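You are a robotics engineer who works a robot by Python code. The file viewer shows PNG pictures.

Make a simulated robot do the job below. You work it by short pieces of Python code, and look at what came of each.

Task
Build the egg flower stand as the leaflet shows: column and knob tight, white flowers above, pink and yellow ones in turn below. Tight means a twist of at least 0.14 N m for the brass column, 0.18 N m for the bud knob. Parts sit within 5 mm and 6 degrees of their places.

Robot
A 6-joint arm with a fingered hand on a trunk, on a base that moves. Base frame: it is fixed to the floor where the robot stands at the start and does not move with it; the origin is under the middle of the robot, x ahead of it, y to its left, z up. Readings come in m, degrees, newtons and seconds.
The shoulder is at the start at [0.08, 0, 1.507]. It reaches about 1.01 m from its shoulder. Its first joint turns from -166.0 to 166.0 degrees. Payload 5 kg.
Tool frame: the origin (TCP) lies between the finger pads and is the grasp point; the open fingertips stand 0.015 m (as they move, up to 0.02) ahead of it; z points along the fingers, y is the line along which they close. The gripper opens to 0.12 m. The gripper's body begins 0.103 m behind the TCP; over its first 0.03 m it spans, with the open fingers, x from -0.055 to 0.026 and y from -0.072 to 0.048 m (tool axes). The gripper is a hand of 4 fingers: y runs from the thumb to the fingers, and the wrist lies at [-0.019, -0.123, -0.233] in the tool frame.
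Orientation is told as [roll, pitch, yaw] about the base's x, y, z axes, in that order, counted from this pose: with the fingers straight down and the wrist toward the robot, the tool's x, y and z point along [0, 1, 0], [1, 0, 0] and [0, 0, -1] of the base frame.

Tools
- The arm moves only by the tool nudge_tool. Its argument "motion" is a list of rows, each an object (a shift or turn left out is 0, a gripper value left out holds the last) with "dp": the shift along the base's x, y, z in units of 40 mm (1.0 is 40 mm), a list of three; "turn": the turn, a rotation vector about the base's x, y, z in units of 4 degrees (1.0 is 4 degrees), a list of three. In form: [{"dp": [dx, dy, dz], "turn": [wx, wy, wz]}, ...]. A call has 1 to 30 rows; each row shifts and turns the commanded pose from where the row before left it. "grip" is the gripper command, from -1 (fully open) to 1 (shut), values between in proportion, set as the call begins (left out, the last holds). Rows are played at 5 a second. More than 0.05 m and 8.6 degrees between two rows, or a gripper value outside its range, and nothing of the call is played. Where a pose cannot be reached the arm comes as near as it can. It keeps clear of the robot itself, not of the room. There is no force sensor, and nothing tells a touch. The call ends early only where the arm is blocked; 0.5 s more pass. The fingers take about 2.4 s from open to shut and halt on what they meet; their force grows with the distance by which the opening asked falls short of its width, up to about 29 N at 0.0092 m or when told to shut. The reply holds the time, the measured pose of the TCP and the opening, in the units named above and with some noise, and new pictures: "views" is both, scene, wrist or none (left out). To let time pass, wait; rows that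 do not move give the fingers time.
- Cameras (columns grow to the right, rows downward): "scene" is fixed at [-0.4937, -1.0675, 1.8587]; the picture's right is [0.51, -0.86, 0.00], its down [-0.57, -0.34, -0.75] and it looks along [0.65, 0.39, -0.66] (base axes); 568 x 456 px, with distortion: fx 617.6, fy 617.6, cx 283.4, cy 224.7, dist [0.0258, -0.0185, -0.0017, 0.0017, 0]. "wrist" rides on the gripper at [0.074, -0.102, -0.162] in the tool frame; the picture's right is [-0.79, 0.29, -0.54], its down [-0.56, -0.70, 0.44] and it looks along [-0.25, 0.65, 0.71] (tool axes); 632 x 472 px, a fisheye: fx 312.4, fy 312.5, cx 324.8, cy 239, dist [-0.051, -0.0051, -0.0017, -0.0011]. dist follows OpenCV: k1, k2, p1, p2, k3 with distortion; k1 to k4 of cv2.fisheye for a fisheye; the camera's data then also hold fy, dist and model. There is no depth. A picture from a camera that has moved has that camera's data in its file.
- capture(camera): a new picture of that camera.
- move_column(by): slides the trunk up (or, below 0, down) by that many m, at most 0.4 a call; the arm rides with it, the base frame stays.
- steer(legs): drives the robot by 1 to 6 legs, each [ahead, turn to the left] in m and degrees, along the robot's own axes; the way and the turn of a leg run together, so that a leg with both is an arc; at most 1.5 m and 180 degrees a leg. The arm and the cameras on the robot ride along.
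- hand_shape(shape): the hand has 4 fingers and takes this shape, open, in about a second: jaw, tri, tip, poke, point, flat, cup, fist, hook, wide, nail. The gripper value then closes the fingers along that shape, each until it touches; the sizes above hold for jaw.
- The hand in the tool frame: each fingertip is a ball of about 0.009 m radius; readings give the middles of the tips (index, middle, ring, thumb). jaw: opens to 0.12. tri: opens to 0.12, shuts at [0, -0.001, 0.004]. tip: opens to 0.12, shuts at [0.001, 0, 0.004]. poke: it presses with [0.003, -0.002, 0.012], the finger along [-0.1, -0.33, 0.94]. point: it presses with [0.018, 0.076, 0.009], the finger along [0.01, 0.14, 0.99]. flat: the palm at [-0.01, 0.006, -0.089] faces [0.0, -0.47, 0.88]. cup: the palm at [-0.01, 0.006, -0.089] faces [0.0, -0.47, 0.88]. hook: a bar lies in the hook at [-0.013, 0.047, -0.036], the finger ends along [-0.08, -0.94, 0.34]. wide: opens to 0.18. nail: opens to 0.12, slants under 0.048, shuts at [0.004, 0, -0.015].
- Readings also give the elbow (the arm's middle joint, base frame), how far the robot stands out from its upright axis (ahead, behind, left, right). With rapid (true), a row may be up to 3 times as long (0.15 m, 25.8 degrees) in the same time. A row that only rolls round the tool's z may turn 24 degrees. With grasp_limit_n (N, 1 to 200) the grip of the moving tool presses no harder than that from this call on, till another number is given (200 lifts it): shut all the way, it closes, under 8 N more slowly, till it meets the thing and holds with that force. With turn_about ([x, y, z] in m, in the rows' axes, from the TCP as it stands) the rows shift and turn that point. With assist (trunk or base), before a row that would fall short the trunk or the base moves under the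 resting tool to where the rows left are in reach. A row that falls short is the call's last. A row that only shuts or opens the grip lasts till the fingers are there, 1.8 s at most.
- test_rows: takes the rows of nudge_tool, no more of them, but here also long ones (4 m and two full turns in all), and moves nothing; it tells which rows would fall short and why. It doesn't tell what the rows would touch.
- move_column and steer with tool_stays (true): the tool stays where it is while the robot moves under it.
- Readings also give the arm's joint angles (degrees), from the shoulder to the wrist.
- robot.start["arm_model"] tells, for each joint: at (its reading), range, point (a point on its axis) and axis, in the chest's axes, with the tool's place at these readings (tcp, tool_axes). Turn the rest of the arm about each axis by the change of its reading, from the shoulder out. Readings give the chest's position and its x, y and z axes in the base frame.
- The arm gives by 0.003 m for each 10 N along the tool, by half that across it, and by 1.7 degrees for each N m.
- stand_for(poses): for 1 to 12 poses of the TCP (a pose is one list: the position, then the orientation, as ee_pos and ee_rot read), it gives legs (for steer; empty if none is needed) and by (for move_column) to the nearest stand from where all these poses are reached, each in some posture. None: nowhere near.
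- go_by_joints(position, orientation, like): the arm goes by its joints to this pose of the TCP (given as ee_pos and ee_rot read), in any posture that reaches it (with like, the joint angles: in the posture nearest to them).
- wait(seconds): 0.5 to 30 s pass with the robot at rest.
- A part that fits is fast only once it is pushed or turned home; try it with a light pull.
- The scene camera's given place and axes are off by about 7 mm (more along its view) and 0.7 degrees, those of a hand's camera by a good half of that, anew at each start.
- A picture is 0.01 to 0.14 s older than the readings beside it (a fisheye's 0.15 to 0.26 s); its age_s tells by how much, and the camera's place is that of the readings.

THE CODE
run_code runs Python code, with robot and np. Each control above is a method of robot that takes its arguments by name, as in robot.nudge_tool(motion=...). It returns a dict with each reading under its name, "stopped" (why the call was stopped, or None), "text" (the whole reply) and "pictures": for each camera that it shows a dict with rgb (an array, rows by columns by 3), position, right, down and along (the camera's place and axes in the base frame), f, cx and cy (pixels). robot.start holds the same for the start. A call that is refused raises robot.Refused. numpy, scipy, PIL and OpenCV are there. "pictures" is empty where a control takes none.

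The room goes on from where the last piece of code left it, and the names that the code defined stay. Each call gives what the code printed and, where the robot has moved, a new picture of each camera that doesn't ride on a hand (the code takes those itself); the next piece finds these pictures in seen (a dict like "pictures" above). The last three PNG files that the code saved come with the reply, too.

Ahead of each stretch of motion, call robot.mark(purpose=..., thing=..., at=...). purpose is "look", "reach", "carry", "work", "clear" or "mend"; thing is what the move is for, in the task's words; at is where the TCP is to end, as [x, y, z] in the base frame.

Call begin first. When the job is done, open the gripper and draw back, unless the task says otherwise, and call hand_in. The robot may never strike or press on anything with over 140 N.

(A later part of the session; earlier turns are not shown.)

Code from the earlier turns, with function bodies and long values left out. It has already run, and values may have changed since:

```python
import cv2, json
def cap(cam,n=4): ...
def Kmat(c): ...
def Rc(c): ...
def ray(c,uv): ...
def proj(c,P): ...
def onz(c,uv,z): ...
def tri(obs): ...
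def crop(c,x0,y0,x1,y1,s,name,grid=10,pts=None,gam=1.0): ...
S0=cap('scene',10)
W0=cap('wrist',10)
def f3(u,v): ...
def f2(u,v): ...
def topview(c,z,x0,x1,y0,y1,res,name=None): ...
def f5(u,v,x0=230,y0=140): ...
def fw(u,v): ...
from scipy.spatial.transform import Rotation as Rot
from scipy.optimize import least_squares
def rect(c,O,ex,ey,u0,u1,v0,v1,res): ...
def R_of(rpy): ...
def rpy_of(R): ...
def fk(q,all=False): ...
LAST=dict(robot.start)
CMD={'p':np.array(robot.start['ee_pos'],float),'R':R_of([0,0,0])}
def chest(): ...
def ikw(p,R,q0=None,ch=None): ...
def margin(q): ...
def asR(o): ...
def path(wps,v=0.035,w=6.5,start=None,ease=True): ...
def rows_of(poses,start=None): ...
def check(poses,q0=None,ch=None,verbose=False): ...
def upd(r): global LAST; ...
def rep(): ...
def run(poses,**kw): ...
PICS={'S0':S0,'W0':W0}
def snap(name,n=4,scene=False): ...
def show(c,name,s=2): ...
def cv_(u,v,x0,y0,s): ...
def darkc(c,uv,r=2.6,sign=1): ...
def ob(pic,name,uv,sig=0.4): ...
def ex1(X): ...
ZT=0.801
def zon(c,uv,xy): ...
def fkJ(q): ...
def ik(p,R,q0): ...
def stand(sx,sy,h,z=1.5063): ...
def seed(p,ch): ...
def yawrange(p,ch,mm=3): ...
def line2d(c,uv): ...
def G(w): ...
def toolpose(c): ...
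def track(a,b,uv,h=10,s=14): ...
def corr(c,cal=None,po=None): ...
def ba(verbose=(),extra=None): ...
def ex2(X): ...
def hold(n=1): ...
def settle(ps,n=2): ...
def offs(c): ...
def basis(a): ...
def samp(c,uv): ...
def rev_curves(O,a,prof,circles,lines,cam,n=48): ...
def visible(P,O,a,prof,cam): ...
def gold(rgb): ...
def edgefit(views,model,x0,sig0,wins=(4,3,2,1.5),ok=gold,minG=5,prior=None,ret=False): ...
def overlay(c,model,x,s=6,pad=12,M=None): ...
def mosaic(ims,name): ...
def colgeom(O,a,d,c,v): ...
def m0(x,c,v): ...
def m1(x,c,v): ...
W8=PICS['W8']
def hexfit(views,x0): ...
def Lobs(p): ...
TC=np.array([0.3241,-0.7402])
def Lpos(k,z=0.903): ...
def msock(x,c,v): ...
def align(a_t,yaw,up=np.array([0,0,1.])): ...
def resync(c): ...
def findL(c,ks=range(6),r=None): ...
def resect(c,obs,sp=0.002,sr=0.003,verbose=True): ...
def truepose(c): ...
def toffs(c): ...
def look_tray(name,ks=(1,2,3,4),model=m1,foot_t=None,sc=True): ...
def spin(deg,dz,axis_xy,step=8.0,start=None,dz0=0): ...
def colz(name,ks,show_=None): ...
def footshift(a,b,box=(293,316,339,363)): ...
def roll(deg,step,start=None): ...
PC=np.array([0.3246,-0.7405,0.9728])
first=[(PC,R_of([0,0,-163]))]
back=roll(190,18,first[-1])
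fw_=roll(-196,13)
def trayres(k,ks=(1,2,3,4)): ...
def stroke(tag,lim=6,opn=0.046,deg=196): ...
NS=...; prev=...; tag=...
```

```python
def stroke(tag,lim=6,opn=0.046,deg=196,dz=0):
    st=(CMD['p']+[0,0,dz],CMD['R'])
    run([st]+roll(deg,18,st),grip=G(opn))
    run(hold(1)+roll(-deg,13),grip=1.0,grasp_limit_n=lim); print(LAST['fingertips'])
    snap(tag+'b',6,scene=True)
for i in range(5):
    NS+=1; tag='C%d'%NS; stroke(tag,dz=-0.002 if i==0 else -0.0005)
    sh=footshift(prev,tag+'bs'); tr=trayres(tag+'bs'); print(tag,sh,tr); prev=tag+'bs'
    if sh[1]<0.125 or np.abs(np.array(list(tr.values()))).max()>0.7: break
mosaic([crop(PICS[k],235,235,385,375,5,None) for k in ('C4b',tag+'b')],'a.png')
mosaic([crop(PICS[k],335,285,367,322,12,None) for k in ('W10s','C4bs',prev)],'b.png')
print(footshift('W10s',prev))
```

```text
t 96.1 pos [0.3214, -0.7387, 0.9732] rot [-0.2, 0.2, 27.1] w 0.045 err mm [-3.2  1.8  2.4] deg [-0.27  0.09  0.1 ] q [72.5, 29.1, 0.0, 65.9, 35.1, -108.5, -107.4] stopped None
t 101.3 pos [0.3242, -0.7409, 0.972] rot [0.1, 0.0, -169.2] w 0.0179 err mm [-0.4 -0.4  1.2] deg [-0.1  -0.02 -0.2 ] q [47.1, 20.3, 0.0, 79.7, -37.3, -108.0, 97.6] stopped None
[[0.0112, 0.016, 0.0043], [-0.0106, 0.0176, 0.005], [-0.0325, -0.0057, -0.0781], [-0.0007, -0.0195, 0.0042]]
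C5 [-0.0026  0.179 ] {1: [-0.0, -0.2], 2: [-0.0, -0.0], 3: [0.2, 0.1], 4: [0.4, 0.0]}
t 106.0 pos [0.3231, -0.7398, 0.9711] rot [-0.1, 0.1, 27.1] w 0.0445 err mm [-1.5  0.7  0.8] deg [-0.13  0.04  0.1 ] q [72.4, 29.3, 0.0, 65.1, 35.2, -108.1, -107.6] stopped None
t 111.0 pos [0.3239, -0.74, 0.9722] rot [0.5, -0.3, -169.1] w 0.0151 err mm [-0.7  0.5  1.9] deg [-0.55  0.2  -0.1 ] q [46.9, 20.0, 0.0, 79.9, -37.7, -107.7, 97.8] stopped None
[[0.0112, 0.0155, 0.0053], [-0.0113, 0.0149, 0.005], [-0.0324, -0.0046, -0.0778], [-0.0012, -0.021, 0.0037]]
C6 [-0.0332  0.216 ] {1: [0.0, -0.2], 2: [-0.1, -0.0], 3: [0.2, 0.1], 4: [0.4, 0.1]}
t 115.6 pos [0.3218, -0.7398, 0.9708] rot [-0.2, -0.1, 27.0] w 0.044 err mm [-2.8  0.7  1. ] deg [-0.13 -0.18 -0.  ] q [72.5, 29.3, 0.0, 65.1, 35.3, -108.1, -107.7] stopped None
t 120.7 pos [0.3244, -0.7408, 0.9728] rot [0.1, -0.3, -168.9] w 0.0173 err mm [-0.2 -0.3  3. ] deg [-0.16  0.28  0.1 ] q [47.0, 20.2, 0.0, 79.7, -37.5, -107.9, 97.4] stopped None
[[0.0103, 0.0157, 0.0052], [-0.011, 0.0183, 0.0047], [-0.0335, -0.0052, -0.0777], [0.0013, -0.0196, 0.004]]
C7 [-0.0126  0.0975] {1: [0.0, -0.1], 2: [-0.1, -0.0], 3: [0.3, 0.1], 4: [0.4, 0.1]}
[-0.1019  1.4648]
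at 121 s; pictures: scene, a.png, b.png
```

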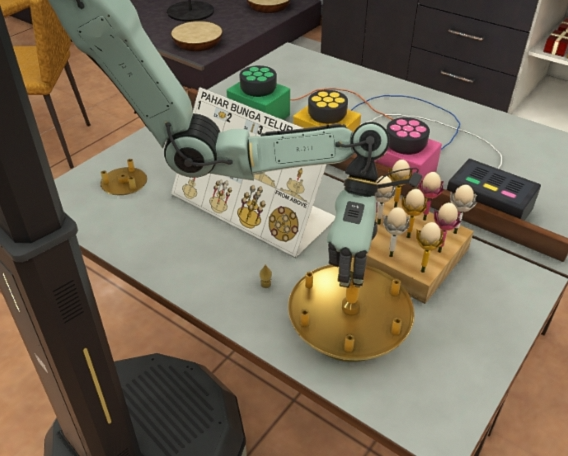

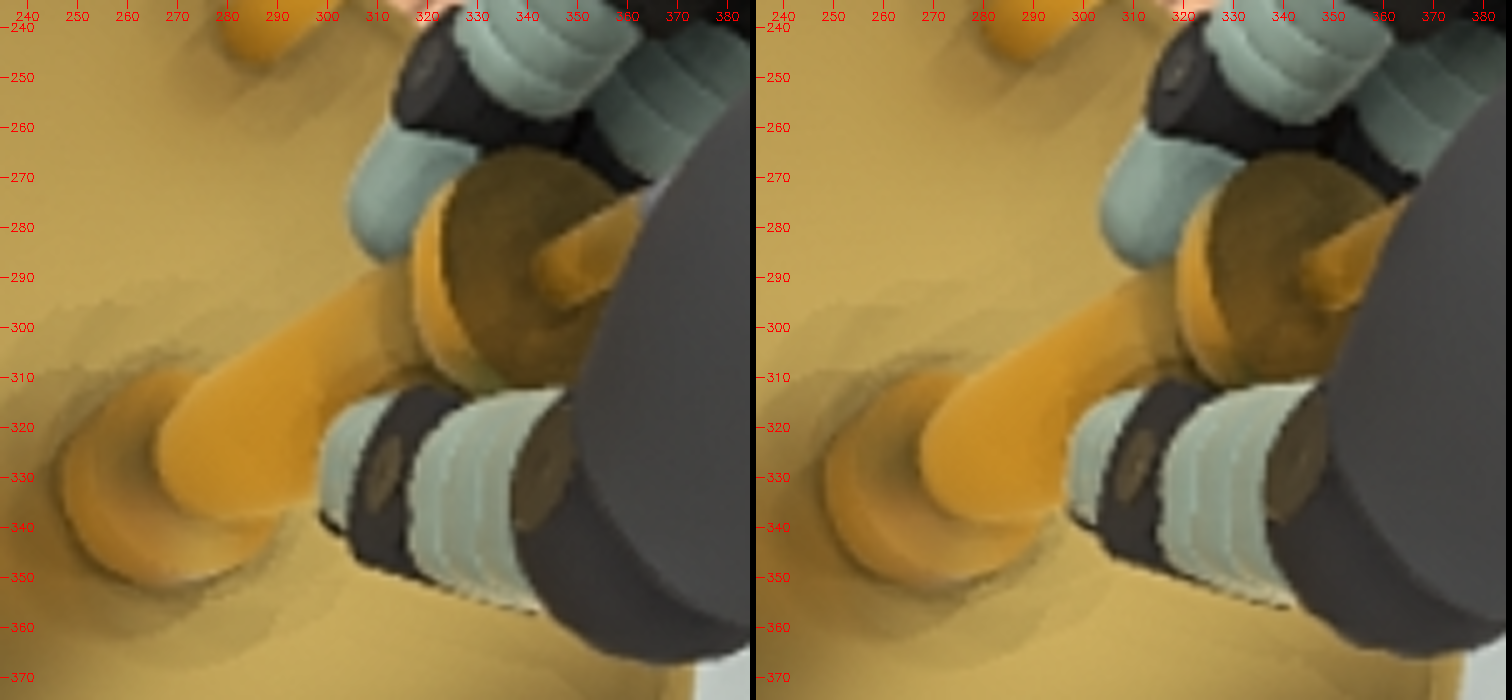

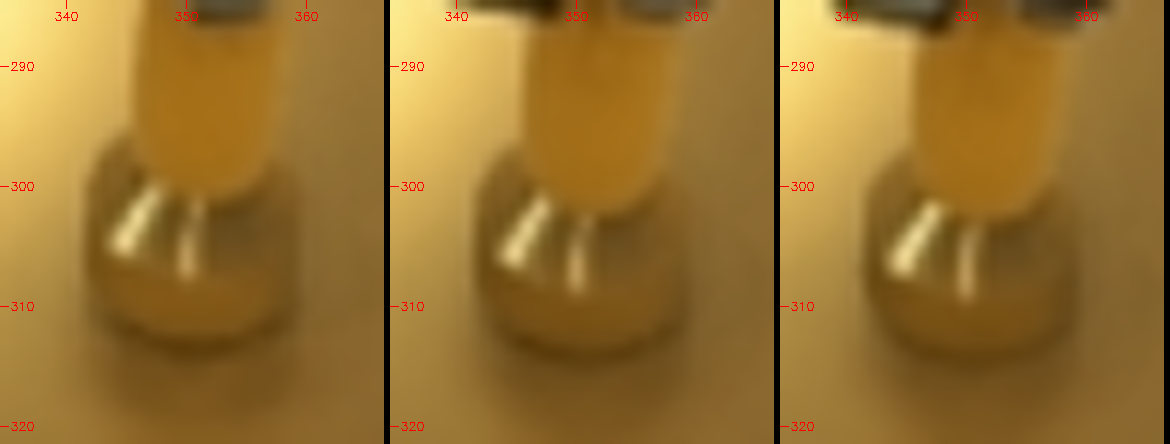

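```python
run(hold(1)+roll(105,18),grip=G(0.046))
run(hold(4),grip=1.0,grasp_limit_n=16); print(LAST['fingertips'])
snap('T0',5,scene=True)
st=(CMD['p']+[0,0,-0.001],CMD['R'])
run(settle([st]+roll(-24,6,st),2)); print(LAST['fingertips'])
snap('T1',5,scene=True); print(trayres('T0s'),trayres('T1s'),footshift('T0s','T1s'))
mosaic([crop(PICS[k],235,235,385,375,5,None) for k in ('T0','T1')],'a.png')
```

```text
t 124.2 pos [0.3214, -0.7395, 0.9715] rot [-0.5, 0.2, -63.9] w 0.0446 err mm [-3.2  1.   1.7] deg [-0.04  0.54  0.1 ] q [67.1, 3.8, 0.0, 102.0, 11.3, -70.7, -18.9] stopped None
t 126.6 pos [0.3211, -0.739, 0.9711] rot [-0.2, 0.1, -64.2] w 0.015 err mm [-3.5  1.5  1.3] deg [ 0.    0.22 -0.2 ] q [67.1, 3.8, 0.0, 102.0, 11.3, -70.7, -18.7] stopped None
[[0.0118, 0.0155, 0.0043], [-0.0107, 0.0151, 0.0042], [-0.0335, -0.0071, -0.075], [0.0002, -0.0201, 0.004]]
t 128.5 pos [0.3225, -0.7396, 0.9718] rot [0.0, -0.2, -88.0] w 0.0151 err mm [-2.1  0.9  3. ] deg [-0.2  -0.01  0.  ] q [59.9, 2.3, 0.0, 103.6, -8.2, -69.7, 13.2] stopped None
[[0.0109, 0.0149, 0.0056], [-0.0107, 0.0151, 0.0042], [-0.0335, -0.0043, -0.0773], [-0.0045, -0.0196, 0.0029]]
{1: [0.0, -0.2], 2: [-0.1, -0.1], 3: [0.3, 0.1], 4: [0.4, 0.1]} {1: [0.0, -0.2], 2: [-0.1, -0.1], 3: [0.3, 0.1], 4: [0.4, 0.1]} [ 0.025  -0.0049]
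at 129 s; pictures: scene, a.png
```

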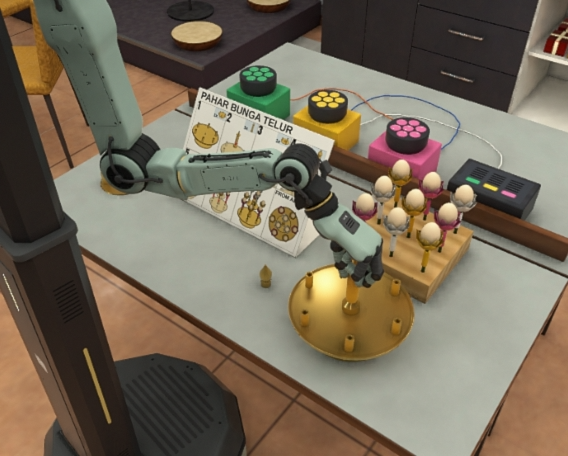

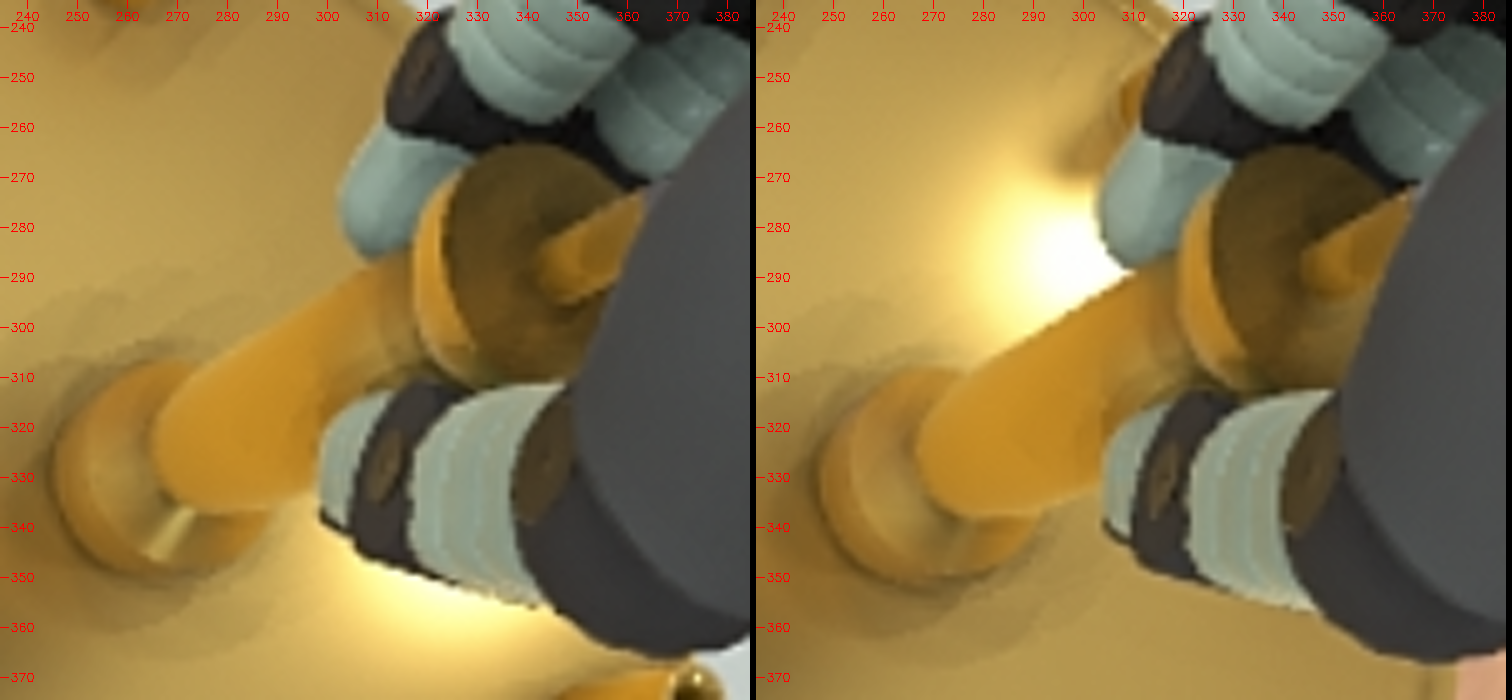

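```python
run(settle(roll(-24,6),2)); print(LAST['fingertips'])
snap('T2',5,scene=True); print(trayres('T2s'),footshift('T0s','T2s'))
mosaic([crop(PICS[k],235,235,385,375,5,None) for k in ('T1','T2')],'a.png')
```

```text
t 130.1 pos [0.3253, -0.7414, 0.9703] rot [0.0, 0.1, -111.7] w 0.0151 err mm [ 0.7 -0.9  1.5] deg [ 0.09 -0.04  0.3 ] q [52.9, 4.7, 0.0, 100.8, -25.0, -78.0, 42.8] stopped None
[[0.0119, 0.0136, 0.005], [-0.012, 0.0161, 0.0053], [-0.0335, -0.0043, -0.0773], [0.0017, -0.0192, 0.0045]]
{1: [0.0, -0.2], 2: [-0.1, -0.0], 3: [0.2, 0.1], 4: [0.4, 0.1]} [0.0079 0.0478]
at 130 s; pictures: scene, a.png
```

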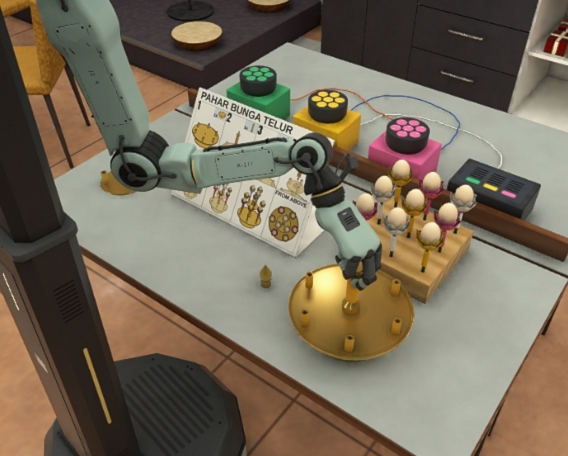

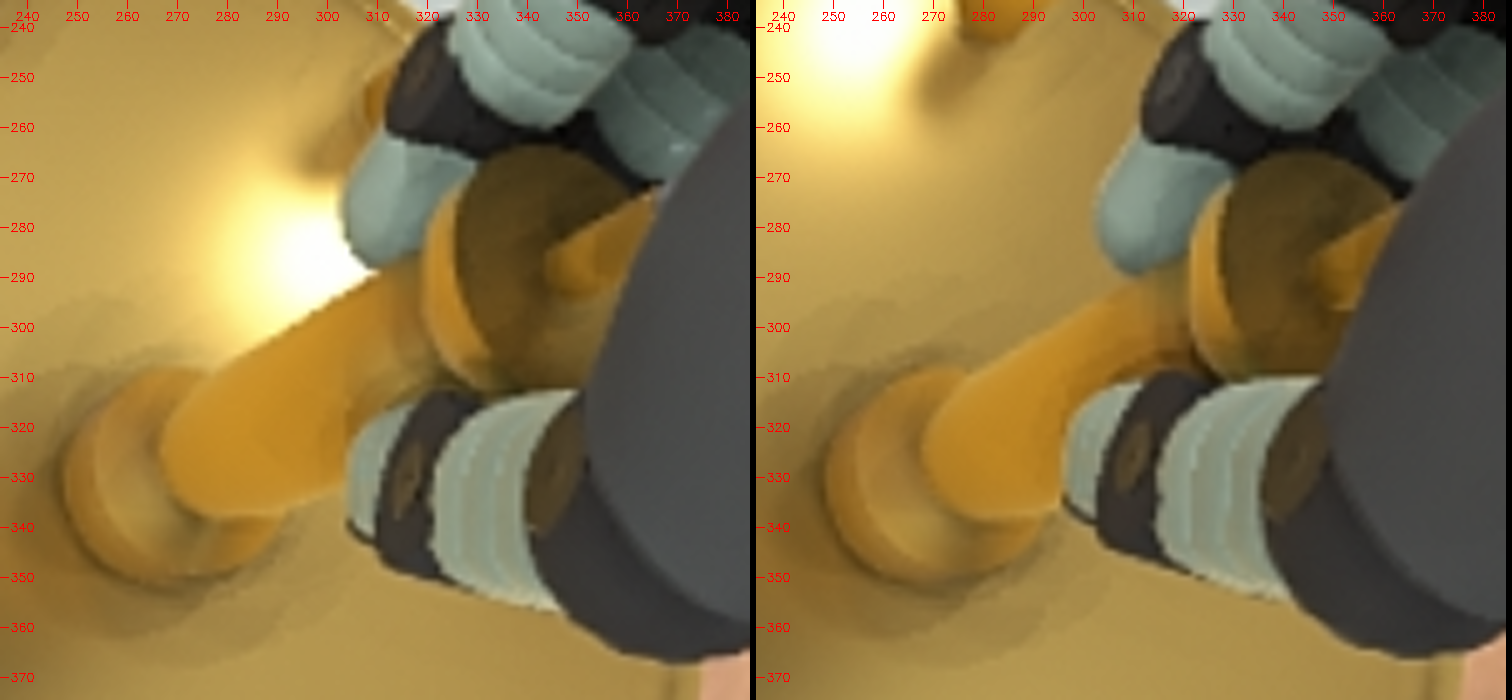

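```python
def handmask(c):
    # hand region of the wrist picture for a nearly shut hand (polygon)
    m=np.zeros(c['rgb'].shape[:2],np.uint8)
    cv2.fillPoly(m,[np.array([(296,275),(310,238),(340,200),(400,155),(440,150),(520,188),(632,230),(632,472),(560,472),(470,330),(385,372),(350,372),(294,345)])],1); return m>0
HM=handmask(W8)
def autoresect(k,verbose=False):
    c=PICS[k]; c['po']=np.zeros(6); cc=corr(c)
    ks=[i for i in range(6) if 8<proj(cc,Lpos(i))[1]<464 and not HM[int(proj(cc,Lpos(i))[1]),int(proj(cc,Lpos(i))[0])]]
    d=findL(c,ks); resect(c,[(Lpos(i),d[i][0]) for i in d],sp=0.003,sr=0.01,verbose=verbose); return ks
for k in ['W11','W12','C1b','C2b','C3b','C4b','C5b','C6b','C7b','T0','T1','T2']:
    ks=autoresect(k); a,b=toffs(PICS[k]); print(k,ks,(a*1000).round(1),b.round(2),'reading',offs(PICS[k])[1].round(2),PICS[k]['tips'][3])
```

```text
W11 [0, 1, 2, 5] [0.1 0.5 2.9] [-0.04 -0.08 -0.04] reading [-0.11 -0.15  0.08] [-0.0006, -0.02, 0.004]
W12 [0, 1, 3, 4, 5] [-0.8 -0.9  3.1] [ 0.01 -0.08 -0.32] reading [-0.3   0.09 -0.18] [-0.0002, -0.0206, 0.0044]
C1b [0, 1, 3, 4, 5] [-1.7  0.5  2.1] [-0.46 -0.83  3.36] reading [-0.32  0.12  0.06] [-0.0003, -0.0215, 0.0036]
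C2b [0, 1, 3, 4, 5] [-0.  -0.9  1.2] [ 0.07 -0.23  0.11] reading [-0.44  0.   -0.07] [0.0008, -0.0194, 0.0039]
C3b [0, 1, 3, 4, 5] [-1.6 -1.1  1.1] [-0.01 -0.37  2.72] reading [-0.55  0.34 -0.08] [-0.0005, -0.0214, 0.0039]
C4b [0, 1, 3, 4, 5] [-0.2 -0.8  0.4] [ 0.04 -0.22  1.18] reading [-0.57  0.27 -0.34] [0.0012, -0.021, 0.003]
C5b [0, 1, 3, 4, 5] [-0.2 -1.4  1.3] [-0.   -0.4   2.47] reading [-0.26 -0.09 -0.16] [-0.0007, -0.0195, 0.0042]
C6b [0, 1, 3, 4, 5] [-1.  -0.9  1.1] [0.08 0.06 3.85] reading [-0.64  0.18 -0.05] [-0.0012, -0.021, 0.0037]
C7b [0, 1, 3, 4, 5] [ 0.  -1.9  1.6] [-0.01 -0.31  0.71] reading [-0.2   0.17  0.14] [0.0013, -0.0196, 0.004]
T0 [0, 1, 2, 3, 5] [-1.2  0.3  0.9] [ 0.25  0.18 -0.18] reading [ 0.07  0.28 -0.06] [0.0002, -0.0201, 0.004]
T1 [0, 1, 2, 5] [0.3 0.2 1.3] [ 0.33 -0.2  -0.09] reading [-0.05 -0.11  0.08] [-0.0045, -0.0196, 0.0029]
T2 [0, 1, 2, 4, 5] [ 1.6 -0.2  1. ] [ 0.33 -0.03  0.26] reading [-0.11 -0.07  0.35] [0.0017, -0.0192, 0.0045]
at 130 s; pictures: none, as the robot has not moved
```

```python
run(settle(roll(-24,6),2)); print(LAST['fingertips'])
snap('T3',5,scene=True); print(trayres('T3s'),footshift('T0s','T3s'),footshift('T2s','T3s'))
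autoresect('T3'); print(toffs(PICS['T3']),offs(PICS['T3']))
mosaic([crop(PICS[k],235,235,385,375,5,None) for k in ('T2','T3')],'a.png')
```

```text
t 131.6 pos [0.3258, -0.7428, 0.9709] rot [0.2, -0.2, -135.6] w 0.0157 err mm [ 1.2 -2.3  2.1] deg [-0.28  0.    0.4 ] q [48.3, 10.2, 0.0, 93.8, -35.0, -90.5, 67.6] stopped None
[[0.0112, 0.0123, 0.0045], [-0.0114, 0.0177, 0.0054], [-0.0335, -0.0043, -0.0773], [0.0023, -0.0197, 0.0029]]
{1: [0.0, -0.3], 2: [-0.0, -0.0], 3: [0.3, 0.1], 4: [0.4, 0.1]} [0.0012 0.0466] [-0.0094  0.0016]
(array([ 0.0022, -0.002 ,  0.0007]), array([-0.6403, -0.7652,  0.7075])) (array([ 0.001 , -0.0018,  0.002 ]), array([-0.2634, -0.0578,  0.5322]))
at 132 s; pictures: scene, a.png
```

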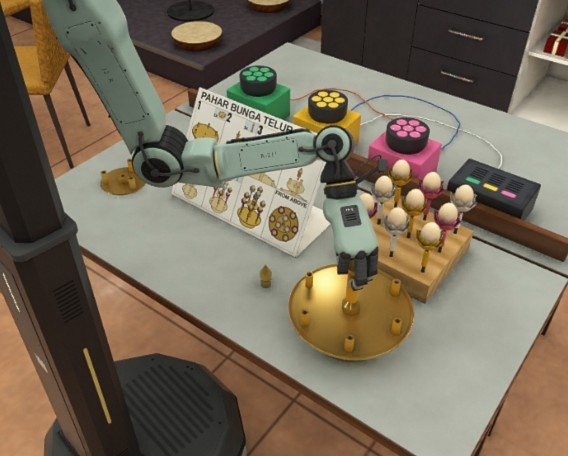

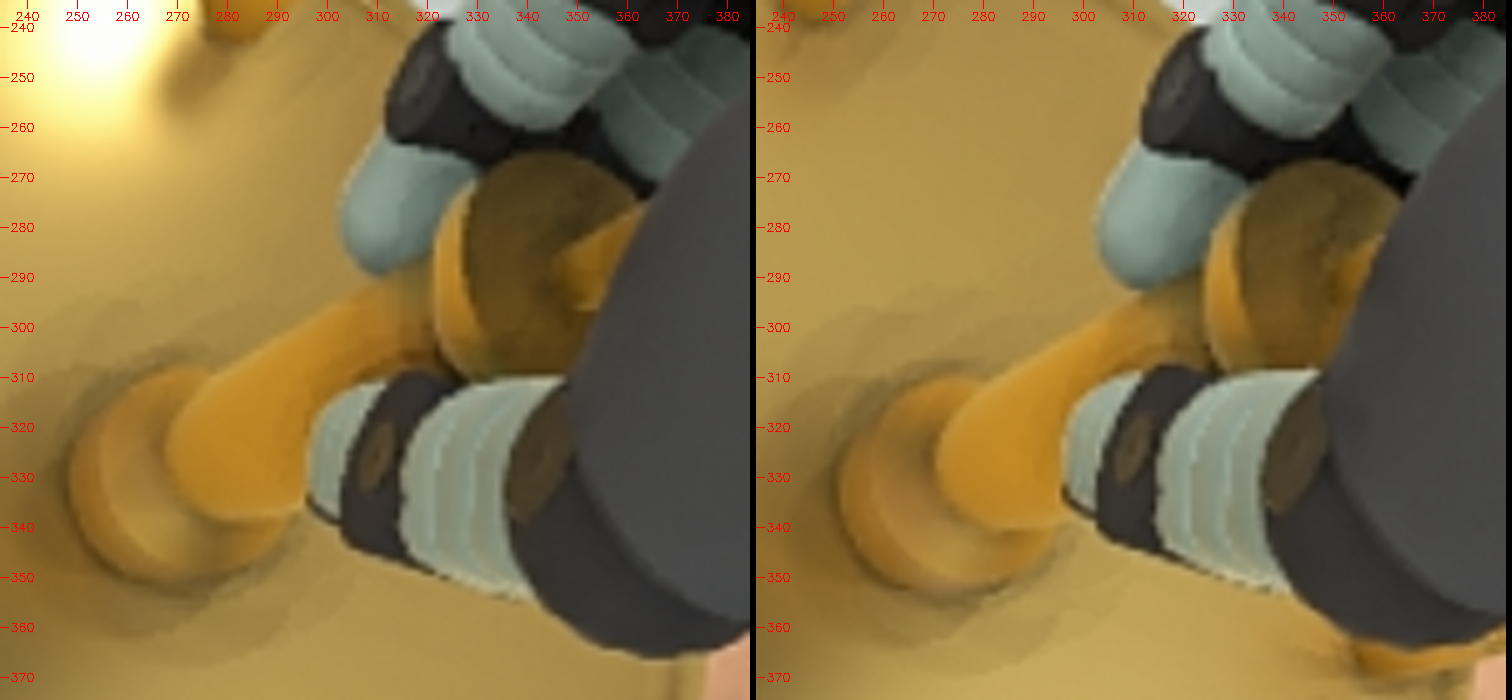

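```python
robot.mark(purpose='clear',thing='brass column',at=[TC[0],TC[1],1.08])
run(hold(5),grip=G(0.05))
snap('T4',5,scene=True); autoresect('T4'); print(toffs(PICS['T4']),offs(PICS['T4']),trayres('T4s'))
def relrot(a,b):
    A=PICS[a];B=PICS[b]; ga=A['f32'].mean(2).astype(np.uint8); gb=np.clip(B['f32'].mean(2)*A['f32'].mean()/B['f32'].mean(),0,255).astype(np.uint8)
    m=np.zeros_like(ga); m[5:150,150:540]=255; m[cv2.dilate(HM.astype(np.uint8),np.ones((25,25)))>0]=0
    m[cv2.dilate((ga<6).astype(np.uint8),np.ones((21,21)))>0]=0
    p=cv2.goodFeaturesToTrack(ga,200,0.02,6,mask=m); q,st,_=cv2.calcOpticalFlowPyrLK(ga,gb,p,None,winSize=(15,15),maxLevel=2)
    p=p[st[:,0]==1,0];q=q[st[:,0]==1,0]; da=ray(A,p); db=ray(A,q)
    far=da[:,2]>-0.45; da=da[far];db=db[far]
    s=least_squares(lambda x:(Rot.from_rotvec(x).apply(db)-da).ravel()*312,np.zeros(3),loss='soft_l1',f_scale=0.3,x_scale=0.001)
    return np.degrees(s.x),len(da),np.median(np.abs(s.fun))
print('turn of hand on release',relrot('T3','T4'))
mosaic([crop(S0,95,150,155,200,10,None),crop(W0,150,0,210,35,10,None)],'a.png')
crop(PICS['W9'],105,0,165,40,14,'b.png')
```

```text
t 134.0 pos [0.3226, -0.7399, 0.9711] rot [0.0, -0.1, -135.9] w 0.0499 err mm [-2.   0.6  2.3] deg [-0.07  0.07  0.1 ] q [48.3, 10.1, 0.0, 93.9, -35.1, -91.0, 67.7] stopped None
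(array([-0.0001,  0.0005,  0.0013]), array([-0.3842, -0.3667,  0.1639])) (array([-0.0006,  0.0001,  0.0013]), array([-0.0989, -0.0401,  0.0207])) {1: [-0.0, -0.2], 2: [-0.0, -0.0], 3: [0.3, 0.1], 4: [0.4, 0.1]}
turn of hand on release (array([ 0.1984,  0.1184, -0.4913]), 164, np.float64(0.07985123739078537))
at 134 s; pictures: scene, a.png, b.png
```

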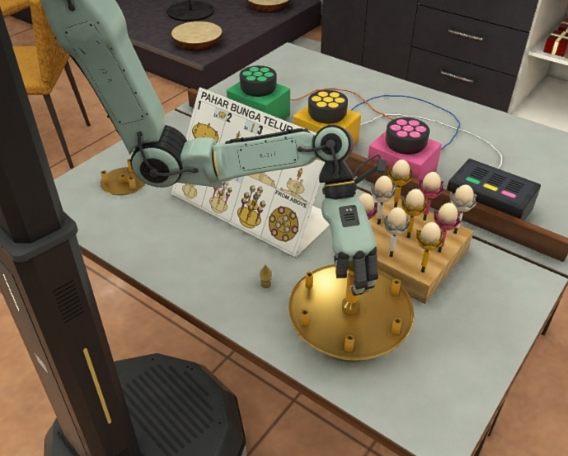

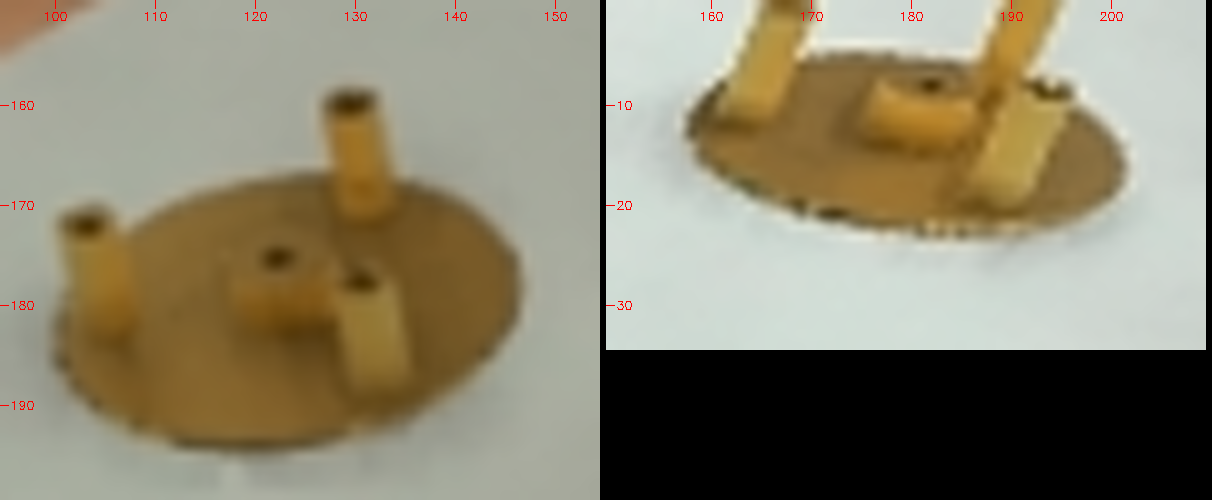

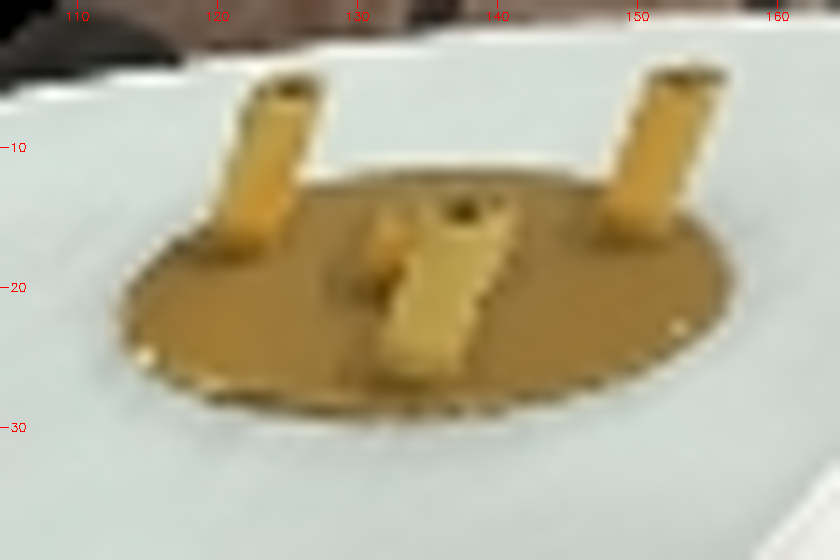

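```python
for n,a,b,c_ in [('U0',(351,103),None,(680,76)),('U1',(87,225),None,(289,88)),('U2',(361,279),(1052-606,92),(462,209)),('hub',(278,258),(932-606,84),None)]:
    o=[(corr(S0),darkc(S0,cv_(*a,95,150,10),2.0))]
    if b: o.append((corr(W0),cv_(*b,150,0,10)))
    if c_: o.append((corr(PICS['W9']),cv_(*c_,105,0,14)))
    print(n,tri(o),onz(corr(S0),o[0][1],0.838))
def tiergeom(O,a,ang,d,c,v):
    rd,td,rh,hh,rs,hs,ro,ri=d; u,w,a=basis(a); Ps=[];Ts=[]
    bodies=[(O,[(0,rd),(td,rd),(td+1e-5,rh),(hh,rh)])]
    P,T=rev_curves(O,a,None,[(td,rd)],[],c['position'],n=96); Ps.append(P);Ts.append(T)
    P,T=rev_curves(O,a,None,[(td,rh),(hh,rh),(hh,0.0047)],[],c['position'],n=24); Ps.append(P);Ts.append(T)
    for k in range(3):
        th=ang+k*2*np.pi/3; Q=O+rs*(np.cos(th)*u+np.sin(th)*w); bodies.append((Q,[(td,ro),(hs,ro)]))
        P,T=rev_curves(Q,a,None,[(td,ro),(hs,ro),(hs,ri)],[(td+.003,ro,hs-.003,ro,8)],c['position'],n=20); Ps.append(P);Ts.append(T)
    P=np.concatenate(Ps); vis=None
    if v: vis=np.all([visible(P,Q,a,pr,c['position']) for Q,pr in bodies],0)
    return P,np.concatenate(Ts),vis
def mt0(x,c,v): return tiergeom(x[:3],np.array([0,0,1.]),x[3],x[4:],c,v)
print(basis(np.array([0,0,1.])))
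```

```text
U0 (array([0.5268, 0.0553, 0.8378]), [array([ 0.2, -0.4]), array([-0.4,  0.3])]) [0.525  0.0543 0.838 ]
U1 (array([0.4473, 0.0815, 0.8362]), [array([ 0.2, -0.6]), array([-0.5,  0.4])]) [0.4433 0.078  0.838 ]
U2 (array([ 0.4638, -0.0067,  0.8396]), [array([ 0.8, -0.3]), array([-0.5,  0.1]), array([-0.4,  0. ])]) [ 0.4631 -0.0041  0.838 ]
hub (array([0.4732, 0.0382, 0.8232]), [array([0.1, 0. ]), array([-0., -0.])]) [0.4595 0.0227 0.838 ]
(array([1., 0., 0.]), array([0., 1., 0.]), array([0., 0., 1.]))
at 134 s; pictures: none, as the robot has not moved
```

```python
V=[corr(PICS[k]) for k in ('S0','W0','W9')]
x=edgefit(V,mt0,[0.477,0.042,ZT,np.radians(13),0.065,0.002,0.015,0.019,0.05,0.036,0.0084,0.0045],[.005,.005,.002,.1,.003,.001,.003,.004,.002,.003,.0005,.0005],wins=(2,1.5,1.2)); print(x,edgefit.info)
TX=x.copy()
mosaic([overlay(c,mt0,x,8,M=m) for c,m in zip(V,edgefit.M)],'a.png')
ch=chest()
for xx,zz in [(0.48,0.95),(0.50,1.02),(0.55,1.09),(0.6,1.11),(0.65,1.11)]:
    for yaw in (-70,-40,-10):
        p=np.array([xx,-0.3,zz]); q,e=ikw(p,R_of([0,0,yaw]),seed(p,ch)[0]); el=ch[0]+ch[1]@fkJ(q)[3][2]
        print(xx,zz,yaw,q.round(0),round(e,3),'elbow',el.round(2))
```

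```text
[ 0.4799  0.0441  0.8011  0.2391  0.0659 -0.0008  0.0154  0.0195  0.0488  0.0368  0.0083  0.0063] ([225, 220, 243], 0.27)
0.48 0.95 -70 [-28. -22.   0. 122. -37. -94.  78.] 0.0 elbow [ 0.09 -0.26  1.16]
0.48 0.95 -40 [-16. -30.   0. 127. -25. -69.  44.] 0.0 elbow [ 0.03 -0.24  1.18]
0.48 0.95 -10 [  5. -31.   0. 127.   7. -60. -12.] 0.0 elbow [ 0.04 -0.18  1.18]
0.5 1.02 -70 [ -27.  -17.    0.  131.  -38. -104.   69.] 0.0 elbow [ 0.12 -0.26  1.15]
0.5 1.02 -40 [-16. -25.   0. 136. -23. -82.  38.] 0.0 elbow [ 0.06 -0.24  1.17]
0.5 1.02 -10 [  3. -26.   0. 137.   5. -74.  -8.] 0.0 elbow [ 0.06 -0.19  1.17]
0.55 1.09 -70 [ -25.   -5.    0.  133.  -40. -114.   58.] 0.0 elbow [ 0.2  -0.24  1.14]
0.55 1.09 -40 [-16. -12.   0. 140. -23. -97.  31.] 0.0 elbow [ 0.15 -0.24  1.15]
0.55 1.09 -10 [ -1. -14.   0. 141.   3. -90.  -4.] 0.0 elbow [ 0.14 -0.22  1.15]
0.6 1.11 -70 [ -23.    3.    0.  128.  -41. -116.   55.] 0.0 elbow [ 0.26 -0.23  1.15]
0.6 1.11 -40 [ -16.   -3.    0.  135.  -24. -101.   30.] 0.0 elbow [ 0.22 -0.24  1.14]
0.6 1.11 -10 [ -3.  -5.   0. 137.   1. -95.  -1.] 0.0 elbow [ 0.2  -0.24  1.14]
0.65 1.11 -70 [ -22.   10.    0.  120.  -40. -114.   55.] 0.0 elbow [ 0.3  -0.23  1.16]
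0.65 1.11 -40 [ -16.    3.    0.  128.  -23. -100.   30.] 0.0 elbow [ 0.26 -0.24  1.15]
0.65 1.11 -10 [ -5.   2.   0. 130.   0. -94.  -0.] 0.0 elbow [ 0.25 -0.25  1.15]
at 134 s; pictures: a.png
```

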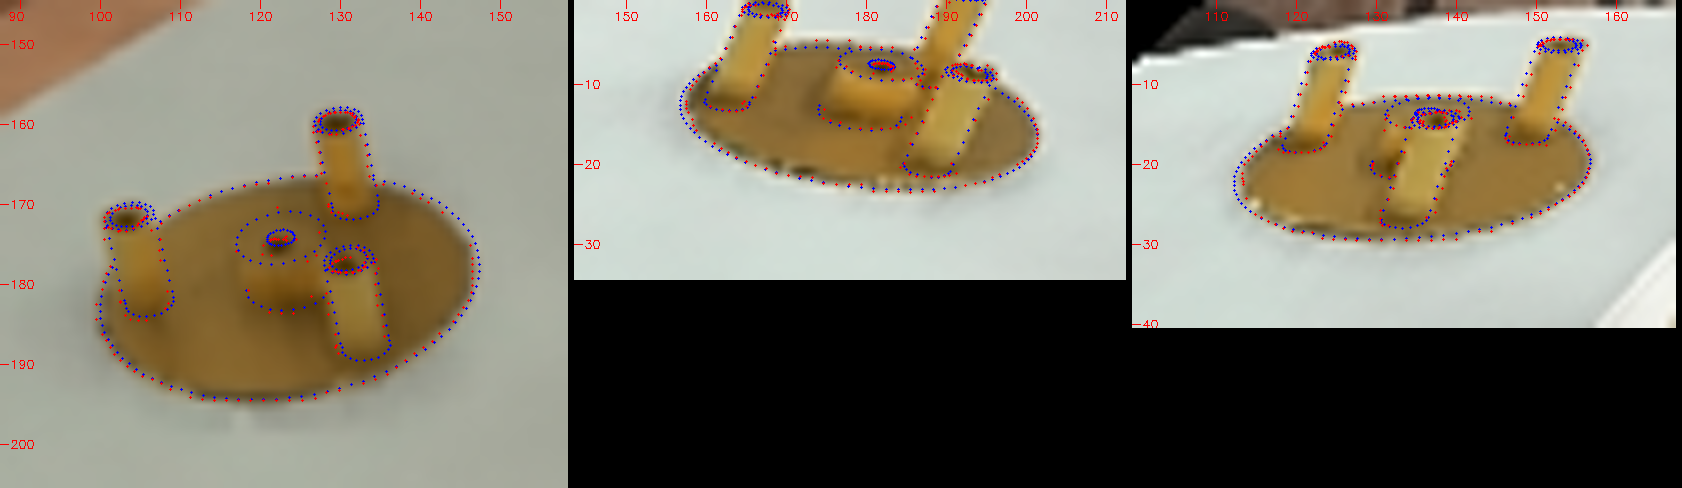

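```python
ty=np.degrees(TX[3]); Rt=R_of([0,0,ty]); hub=np.array([TX[0],TX[1],ZT])
tp=hub+Rt@[0,0.0198,0]; tp[2]=0.875
p=CMD['p']
p1=path([([p[0],p[1],1.05],[0,0,-125])],v=0.03,ease=False)
p2=path([([0.45,-0.58,1.10],[0,0,-70]),([0.56,-0.3,1.11],[0,0,-20]),([0.525,0.0,1.06],[0,0,8]),(tp+[0,0,0.05],Rt),(tp,Rt)],v=0.042,w=8,start=p1[-1])
ps=path([([p[0],p[1],1.045],[0,0,-125]),([0.45,-0.58,1.10],[0,0,-70]),([0.56,-0.3,1.11],[0,0,-20]),([0.525,0.0,1.06],[0,0,8]),(tp+[0,0,0.05],Rt),(tp,Rt)],v=0.047,w=8.3)
m=check(ps); print(len(ps),m[:2])
for (P,R_),q in list(zip(ps,m[2])): print(P.round(3),rpy_of(R_)[2].round(0),q.round(0),(ch[0]+ch[1]@fkJ(q)[3][2]).round(2))
print(robot.test_rows(motion=rows_of(ps[:30]))['text'])
```

```text
27 (np.float64(3.9), np.float64(0.0))
[ 0.325 -0.74   0.992] -133.0 [ 49.  10.   0.  98. -34. -92.  63.] [ 0.25 -0.34  1.16]
[ 0.325 -0.74   1.038] -127.0 [ 50.  10.   0. 106. -32. -95.  53.] [ 0.25 -0.34  1.16]
[ 0.328 -0.737  1.057] -119.0 [ 51.   9.   0. 110. -29. -94.  44.] [ 0.24 -0.33  1.16]
[ 0.34  -0.723  1.069] -110.0 [ 50.   7.   0. 115. -25. -94.  37.] [ 0.24 -0.32  1.15]
[ 0.359 -0.702  1.079] -102.0 [ 48.   5.   0. 119. -22. -94.  31.] [ 0.23 -0.31  1.15]
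[ 0.383 -0.674  1.087] -94.0 [ 46.   3.   0. 124. -19. -94.  26.] [ 0.23 -0.29  1.15]
[ 0.407 -0.642  1.093] -86.0 [ 42.   1.   0. 128. -17. -95.  22.] [ 0.22 -0.28  1.15]
[ 0.431 -0.61   1.097] -78.0 [ 38.  -1.   0. 131. -14. -95.  18.] [ 0.22 -0.26  1.14]
[ 0.451 -0.578  1.1  ] -69.0 [ 35.  -3.   0. 134. -11. -95.  15.] [ 0.21 -0.25  1.14]
[ 0.473 -0.54   1.103] -61.0 [ 31.  -5.   0. 136.  -9. -95.  12.] [ 0.2  -0.24  1.14]
[ 0.495 -0.5    1.105] -53.0 [ 25.  -7.   0. 138.  -8. -95.  10.] [ 0.19 -0.23  1.14]
[ 0.516 -0.458  1.107] -46.0 [ 18.  -8.   0. 140.  -8. -95.  10.] [ 0.18 -0.23  1.14]
[ 0.534 -0.416  1.108] -39.0 [ 11.  -9.   0. 141.  -8. -95.   9.] [ 0.18 -0.23  1.14]
[ 0.549 -0.372  1.109] -32.0 [  4. -10.   0. 141.  -7. -95.   9.] [ 0.17 -0.23  1.14]
[ 0.558 -0.326  1.11 ] -24.0 [ -3. -10.   0. 142.  -7. -95.   9.] [ 0.17 -0.23  1.14]
[ 0.56 -0.28  1.11] -18.0 [-10. -11.   0. 143.  -8. -95.  10.] [ 0.16 -0.24  1.15]
[ 0.558 -0.233  1.108] -14.0 [-19. -12.   0. 143. -11. -95.  14.] [ 0.15 -0.24  1.15]
[ 0.554 -0.187  1.104] -10.0 [-29. -12.   0. 142. -14. -96.  18.] [ 0.15 -0.25  1.15]
[ 0.549 -0.141  1.098] -7.0 [-38. -12.   0. 141. -17. -96.  22.] [ 0.16 -0.26  1.15]
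[ 0.543 -0.096  1.09 ] -3.0 [-46. -10.   0. 138. -20. -95.  26.] [ 0.17 -0.26  1.15]
[ 0.536 -0.051  1.08 ] 1.0 [-53.  -9.   0. 135. -21. -95.  29.] [ 0.18 -0.26  1.14]
[ 0.527 -0.008  1.065] 7.0 [-59.  -8.   0. 131. -21. -92.  30.] [ 0.19 -0.25  1.14]
[0.516 0.021 1.032] 10.0 [-63.  -9.   0. 126. -22. -87.  33.] [ 0.18 -0.26  1.14]
[0.506 0.038 0.99 ] 11.0 [-66. -10.   0. 119. -23. -80.  37.] [ 0.18 -0.26  1.14]
[0.5   0.048 0.945] 13.0 [-68. -11.   0. 113. -23. -73.  40.] [ 0.18 -0.27  1.15]
[0.499 0.049 0.898] 14.0 [-68. -11.   0. 105. -24. -66.  43.] [ 0.18 -0.27  1.15]
[0.499 0.049 0.875] 14.0 [-68. -11.   0. 101. -25. -62.  45.] [ 0.18 -0.27  1.15]
every row is in reach
fingertips at the last pose, as now bent (base frame): [[0.527, 0.069, 0.872], [0.533, 0.047, 0.872], [0.497, 0.015, 0.943], [0.462, 0.041, 0.873]]
at 134 s; pictures: scene
```

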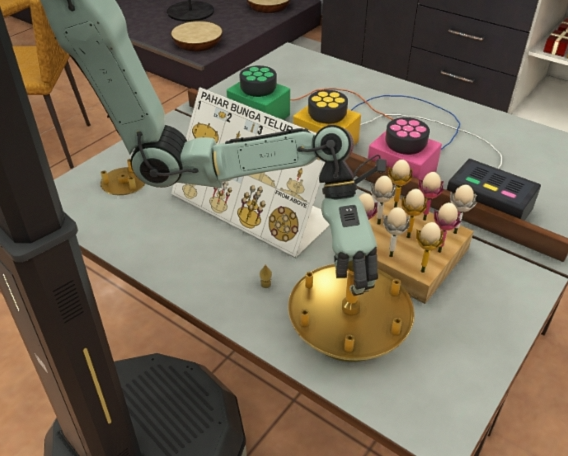

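```python
robot.mark(purpose='reach',thing='upper tier',at=[tp[0],tp[1],0.818])
run(settle(ps,3),grip=G(0.094)); print(LAST['fingertips'])
c=snap('U1',5,scene=True); print(offs(c))
x=edgefit([corr(c)],mt0,np.r_[TX[:4],0.065,0.002,0.015,0.019,0.05,0.036,0.0084,0.0045],[.005,.005,.0005,.1,.003,.001,.003,.004,.002,.003,.0005,.0005],wins=(6,4,3,2,1.5)); print(x,edgefit.info)
mosaic([overlay(corr(c),mt0,x,6,M=edgefit.M[0])],'a.png'); show(c,'b.png')
```

```text
t 140.1 pos [0.4962, 0.0486, 0.8778] rot [0.1, -0.1, 13.7] w 0.0951 err mm [-3.  -0.2  2.8] deg [ 0.12 -0.07  0.  ] q [-67.7, -10.9, 0.0, 101.4, -25.2, -62.4, 45.1] stopped None
[[0.0117, 0.0562, 0.0048], [-0.0116, 0.0562, 0.0051], [-0.0333, -0.007, -0.066], [-0.0003, -0.0569, 0.0036]]
(array([-0.0023,  0.0002,  0.0012]), array([ 0.1784,  0.0071, -0.0897]))
[0.4747 0.0442 0.8011 0.2374 0.0646 0.0018 0.0145 0.0196 0.0483 0.0398 0.0084 0.0082] ([234], 0.2)
at 140 s; pictures: scene, a.png, b.png
```

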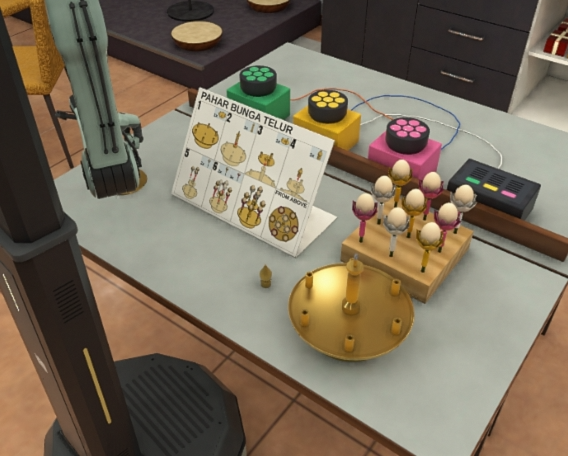

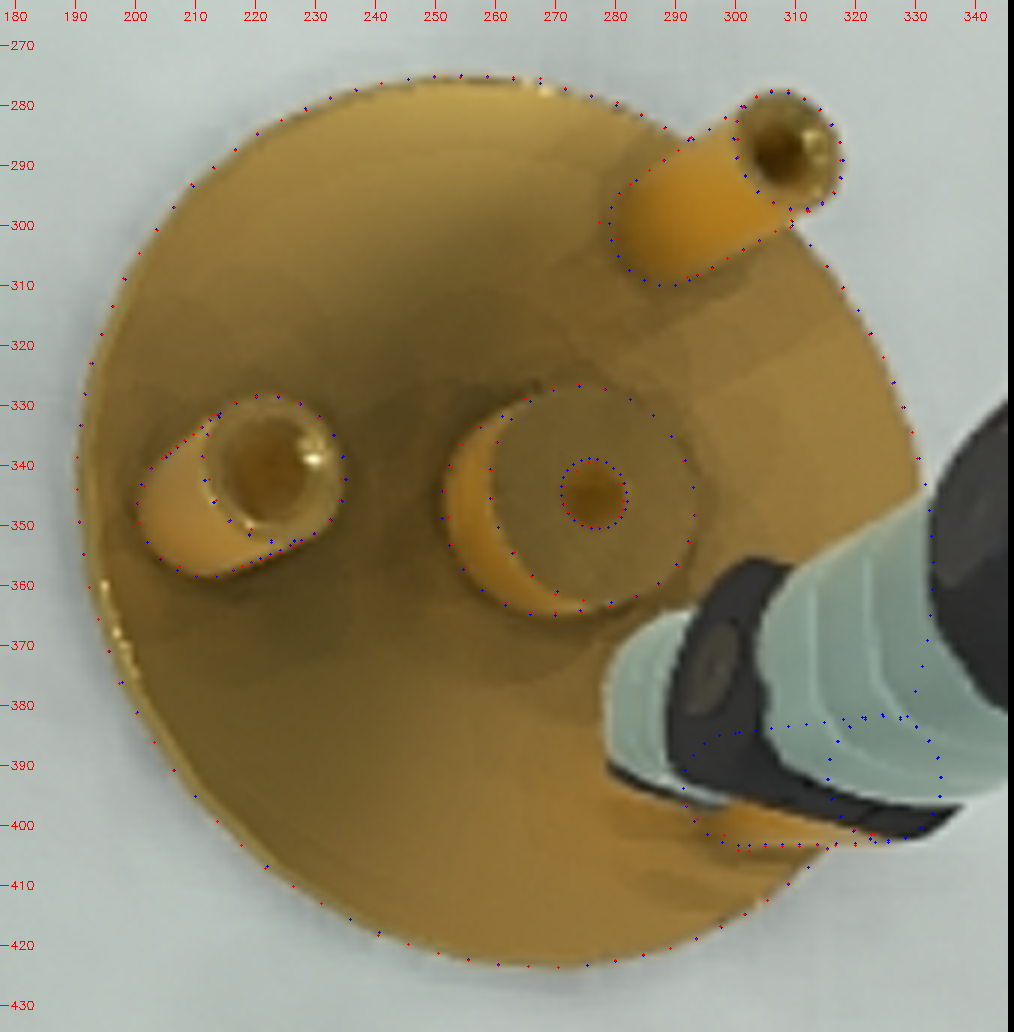

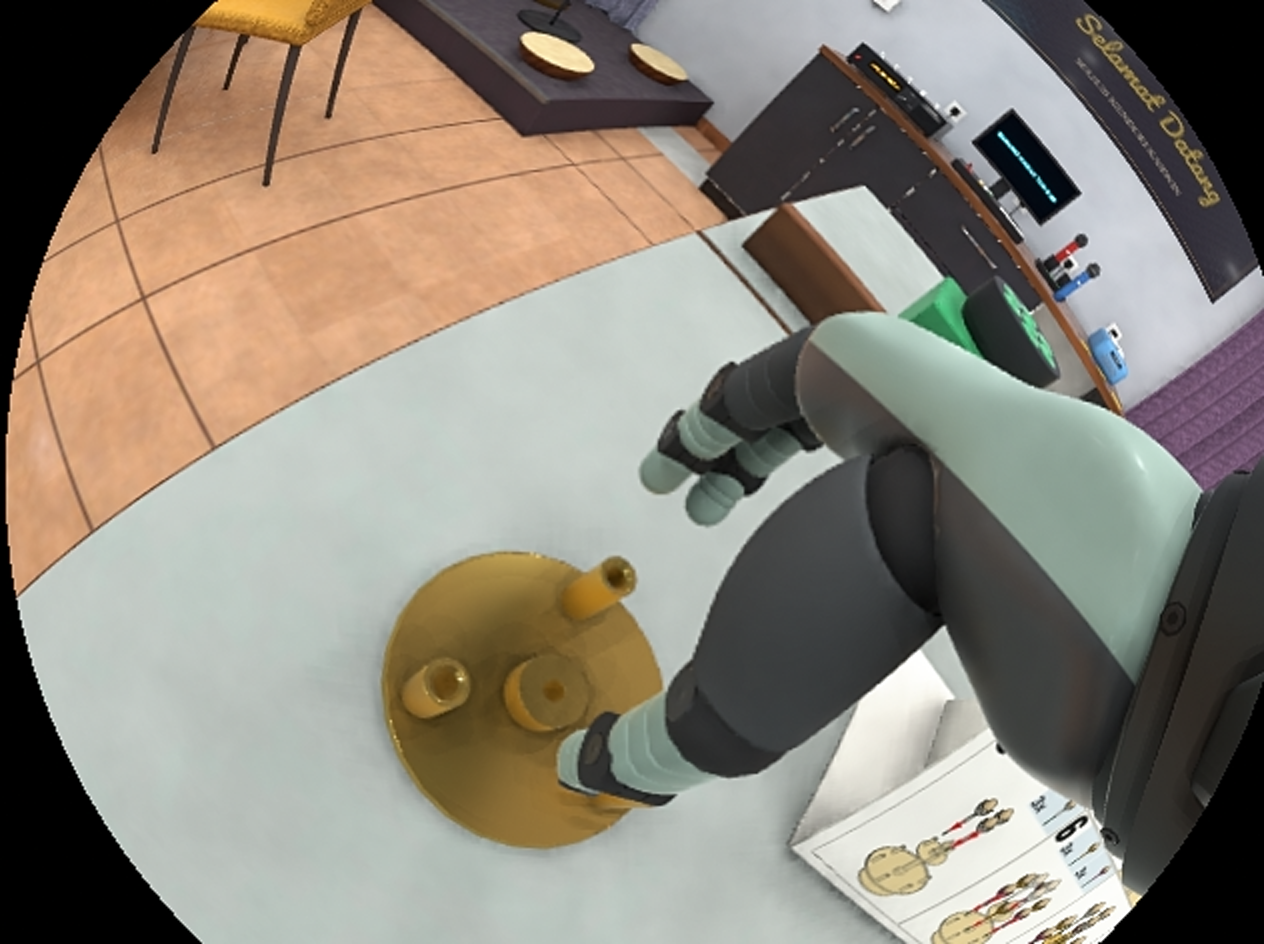

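```python
TD=np.array([0.0646,0.0018,0.0145,0.0196,0.0483,0.0398,0.0084,0.0048]); TX1=x[:4].copy()
p,R=toolpose(c); Rt=R_of([0,0,np.degrees(TX1[3])])
g=np.array([TX1[0],TX1[1],0.8195])+Rt@[0,0.019,0]; g=g-(p-CMD['p'])
ps=path([(g+[0,0,0.03],Rt),(g,Rt)],v=0.015); print(g,check(ps)[:2])
run(settle(ps,2),grip=G(0.088))
c=snap('U2',4); p,R=toolpose(c)
def mt1(x,c,v): return tiergeom(x[:3],np.array([x[4],x[5],1.]),x[3],TD,c,v)
x=edgefit([corr(c)],mt1,np.r_[TX1,0,0],[.004,.004,.004,.1,.003,.003],wins=(4,3,2,1.5)); print(x,edgefit.info,'in tool',R.T@(x[:3]-p))
mosaic([overlay(corr(c),mt1,x,5,M=edgefit.M[0])],'a.png')
```

```text
[0.4955 0.0484 0.8183] (np.float64(47.3), np.float64(0.0))
t 141.6 pos [0.4937, 0.0499, 0.8209] rot [0.1, -0.1, 13.7] w 0.0908 err mm [-1.8  1.5  2.6] deg [ 0.12 -0.07  0.1 ] q [-68.4, -9.5, 0.0, 90.2, -28.3, -54.0, 50.9] stopped None
[ 0.4777  0.0436  0.8018  0.2392 -0.0024  0.0005] ([206], 0.21) in tool [-0.0012 -0.0196  0.0177]
at 142 s; pictures: scene, a.png
```

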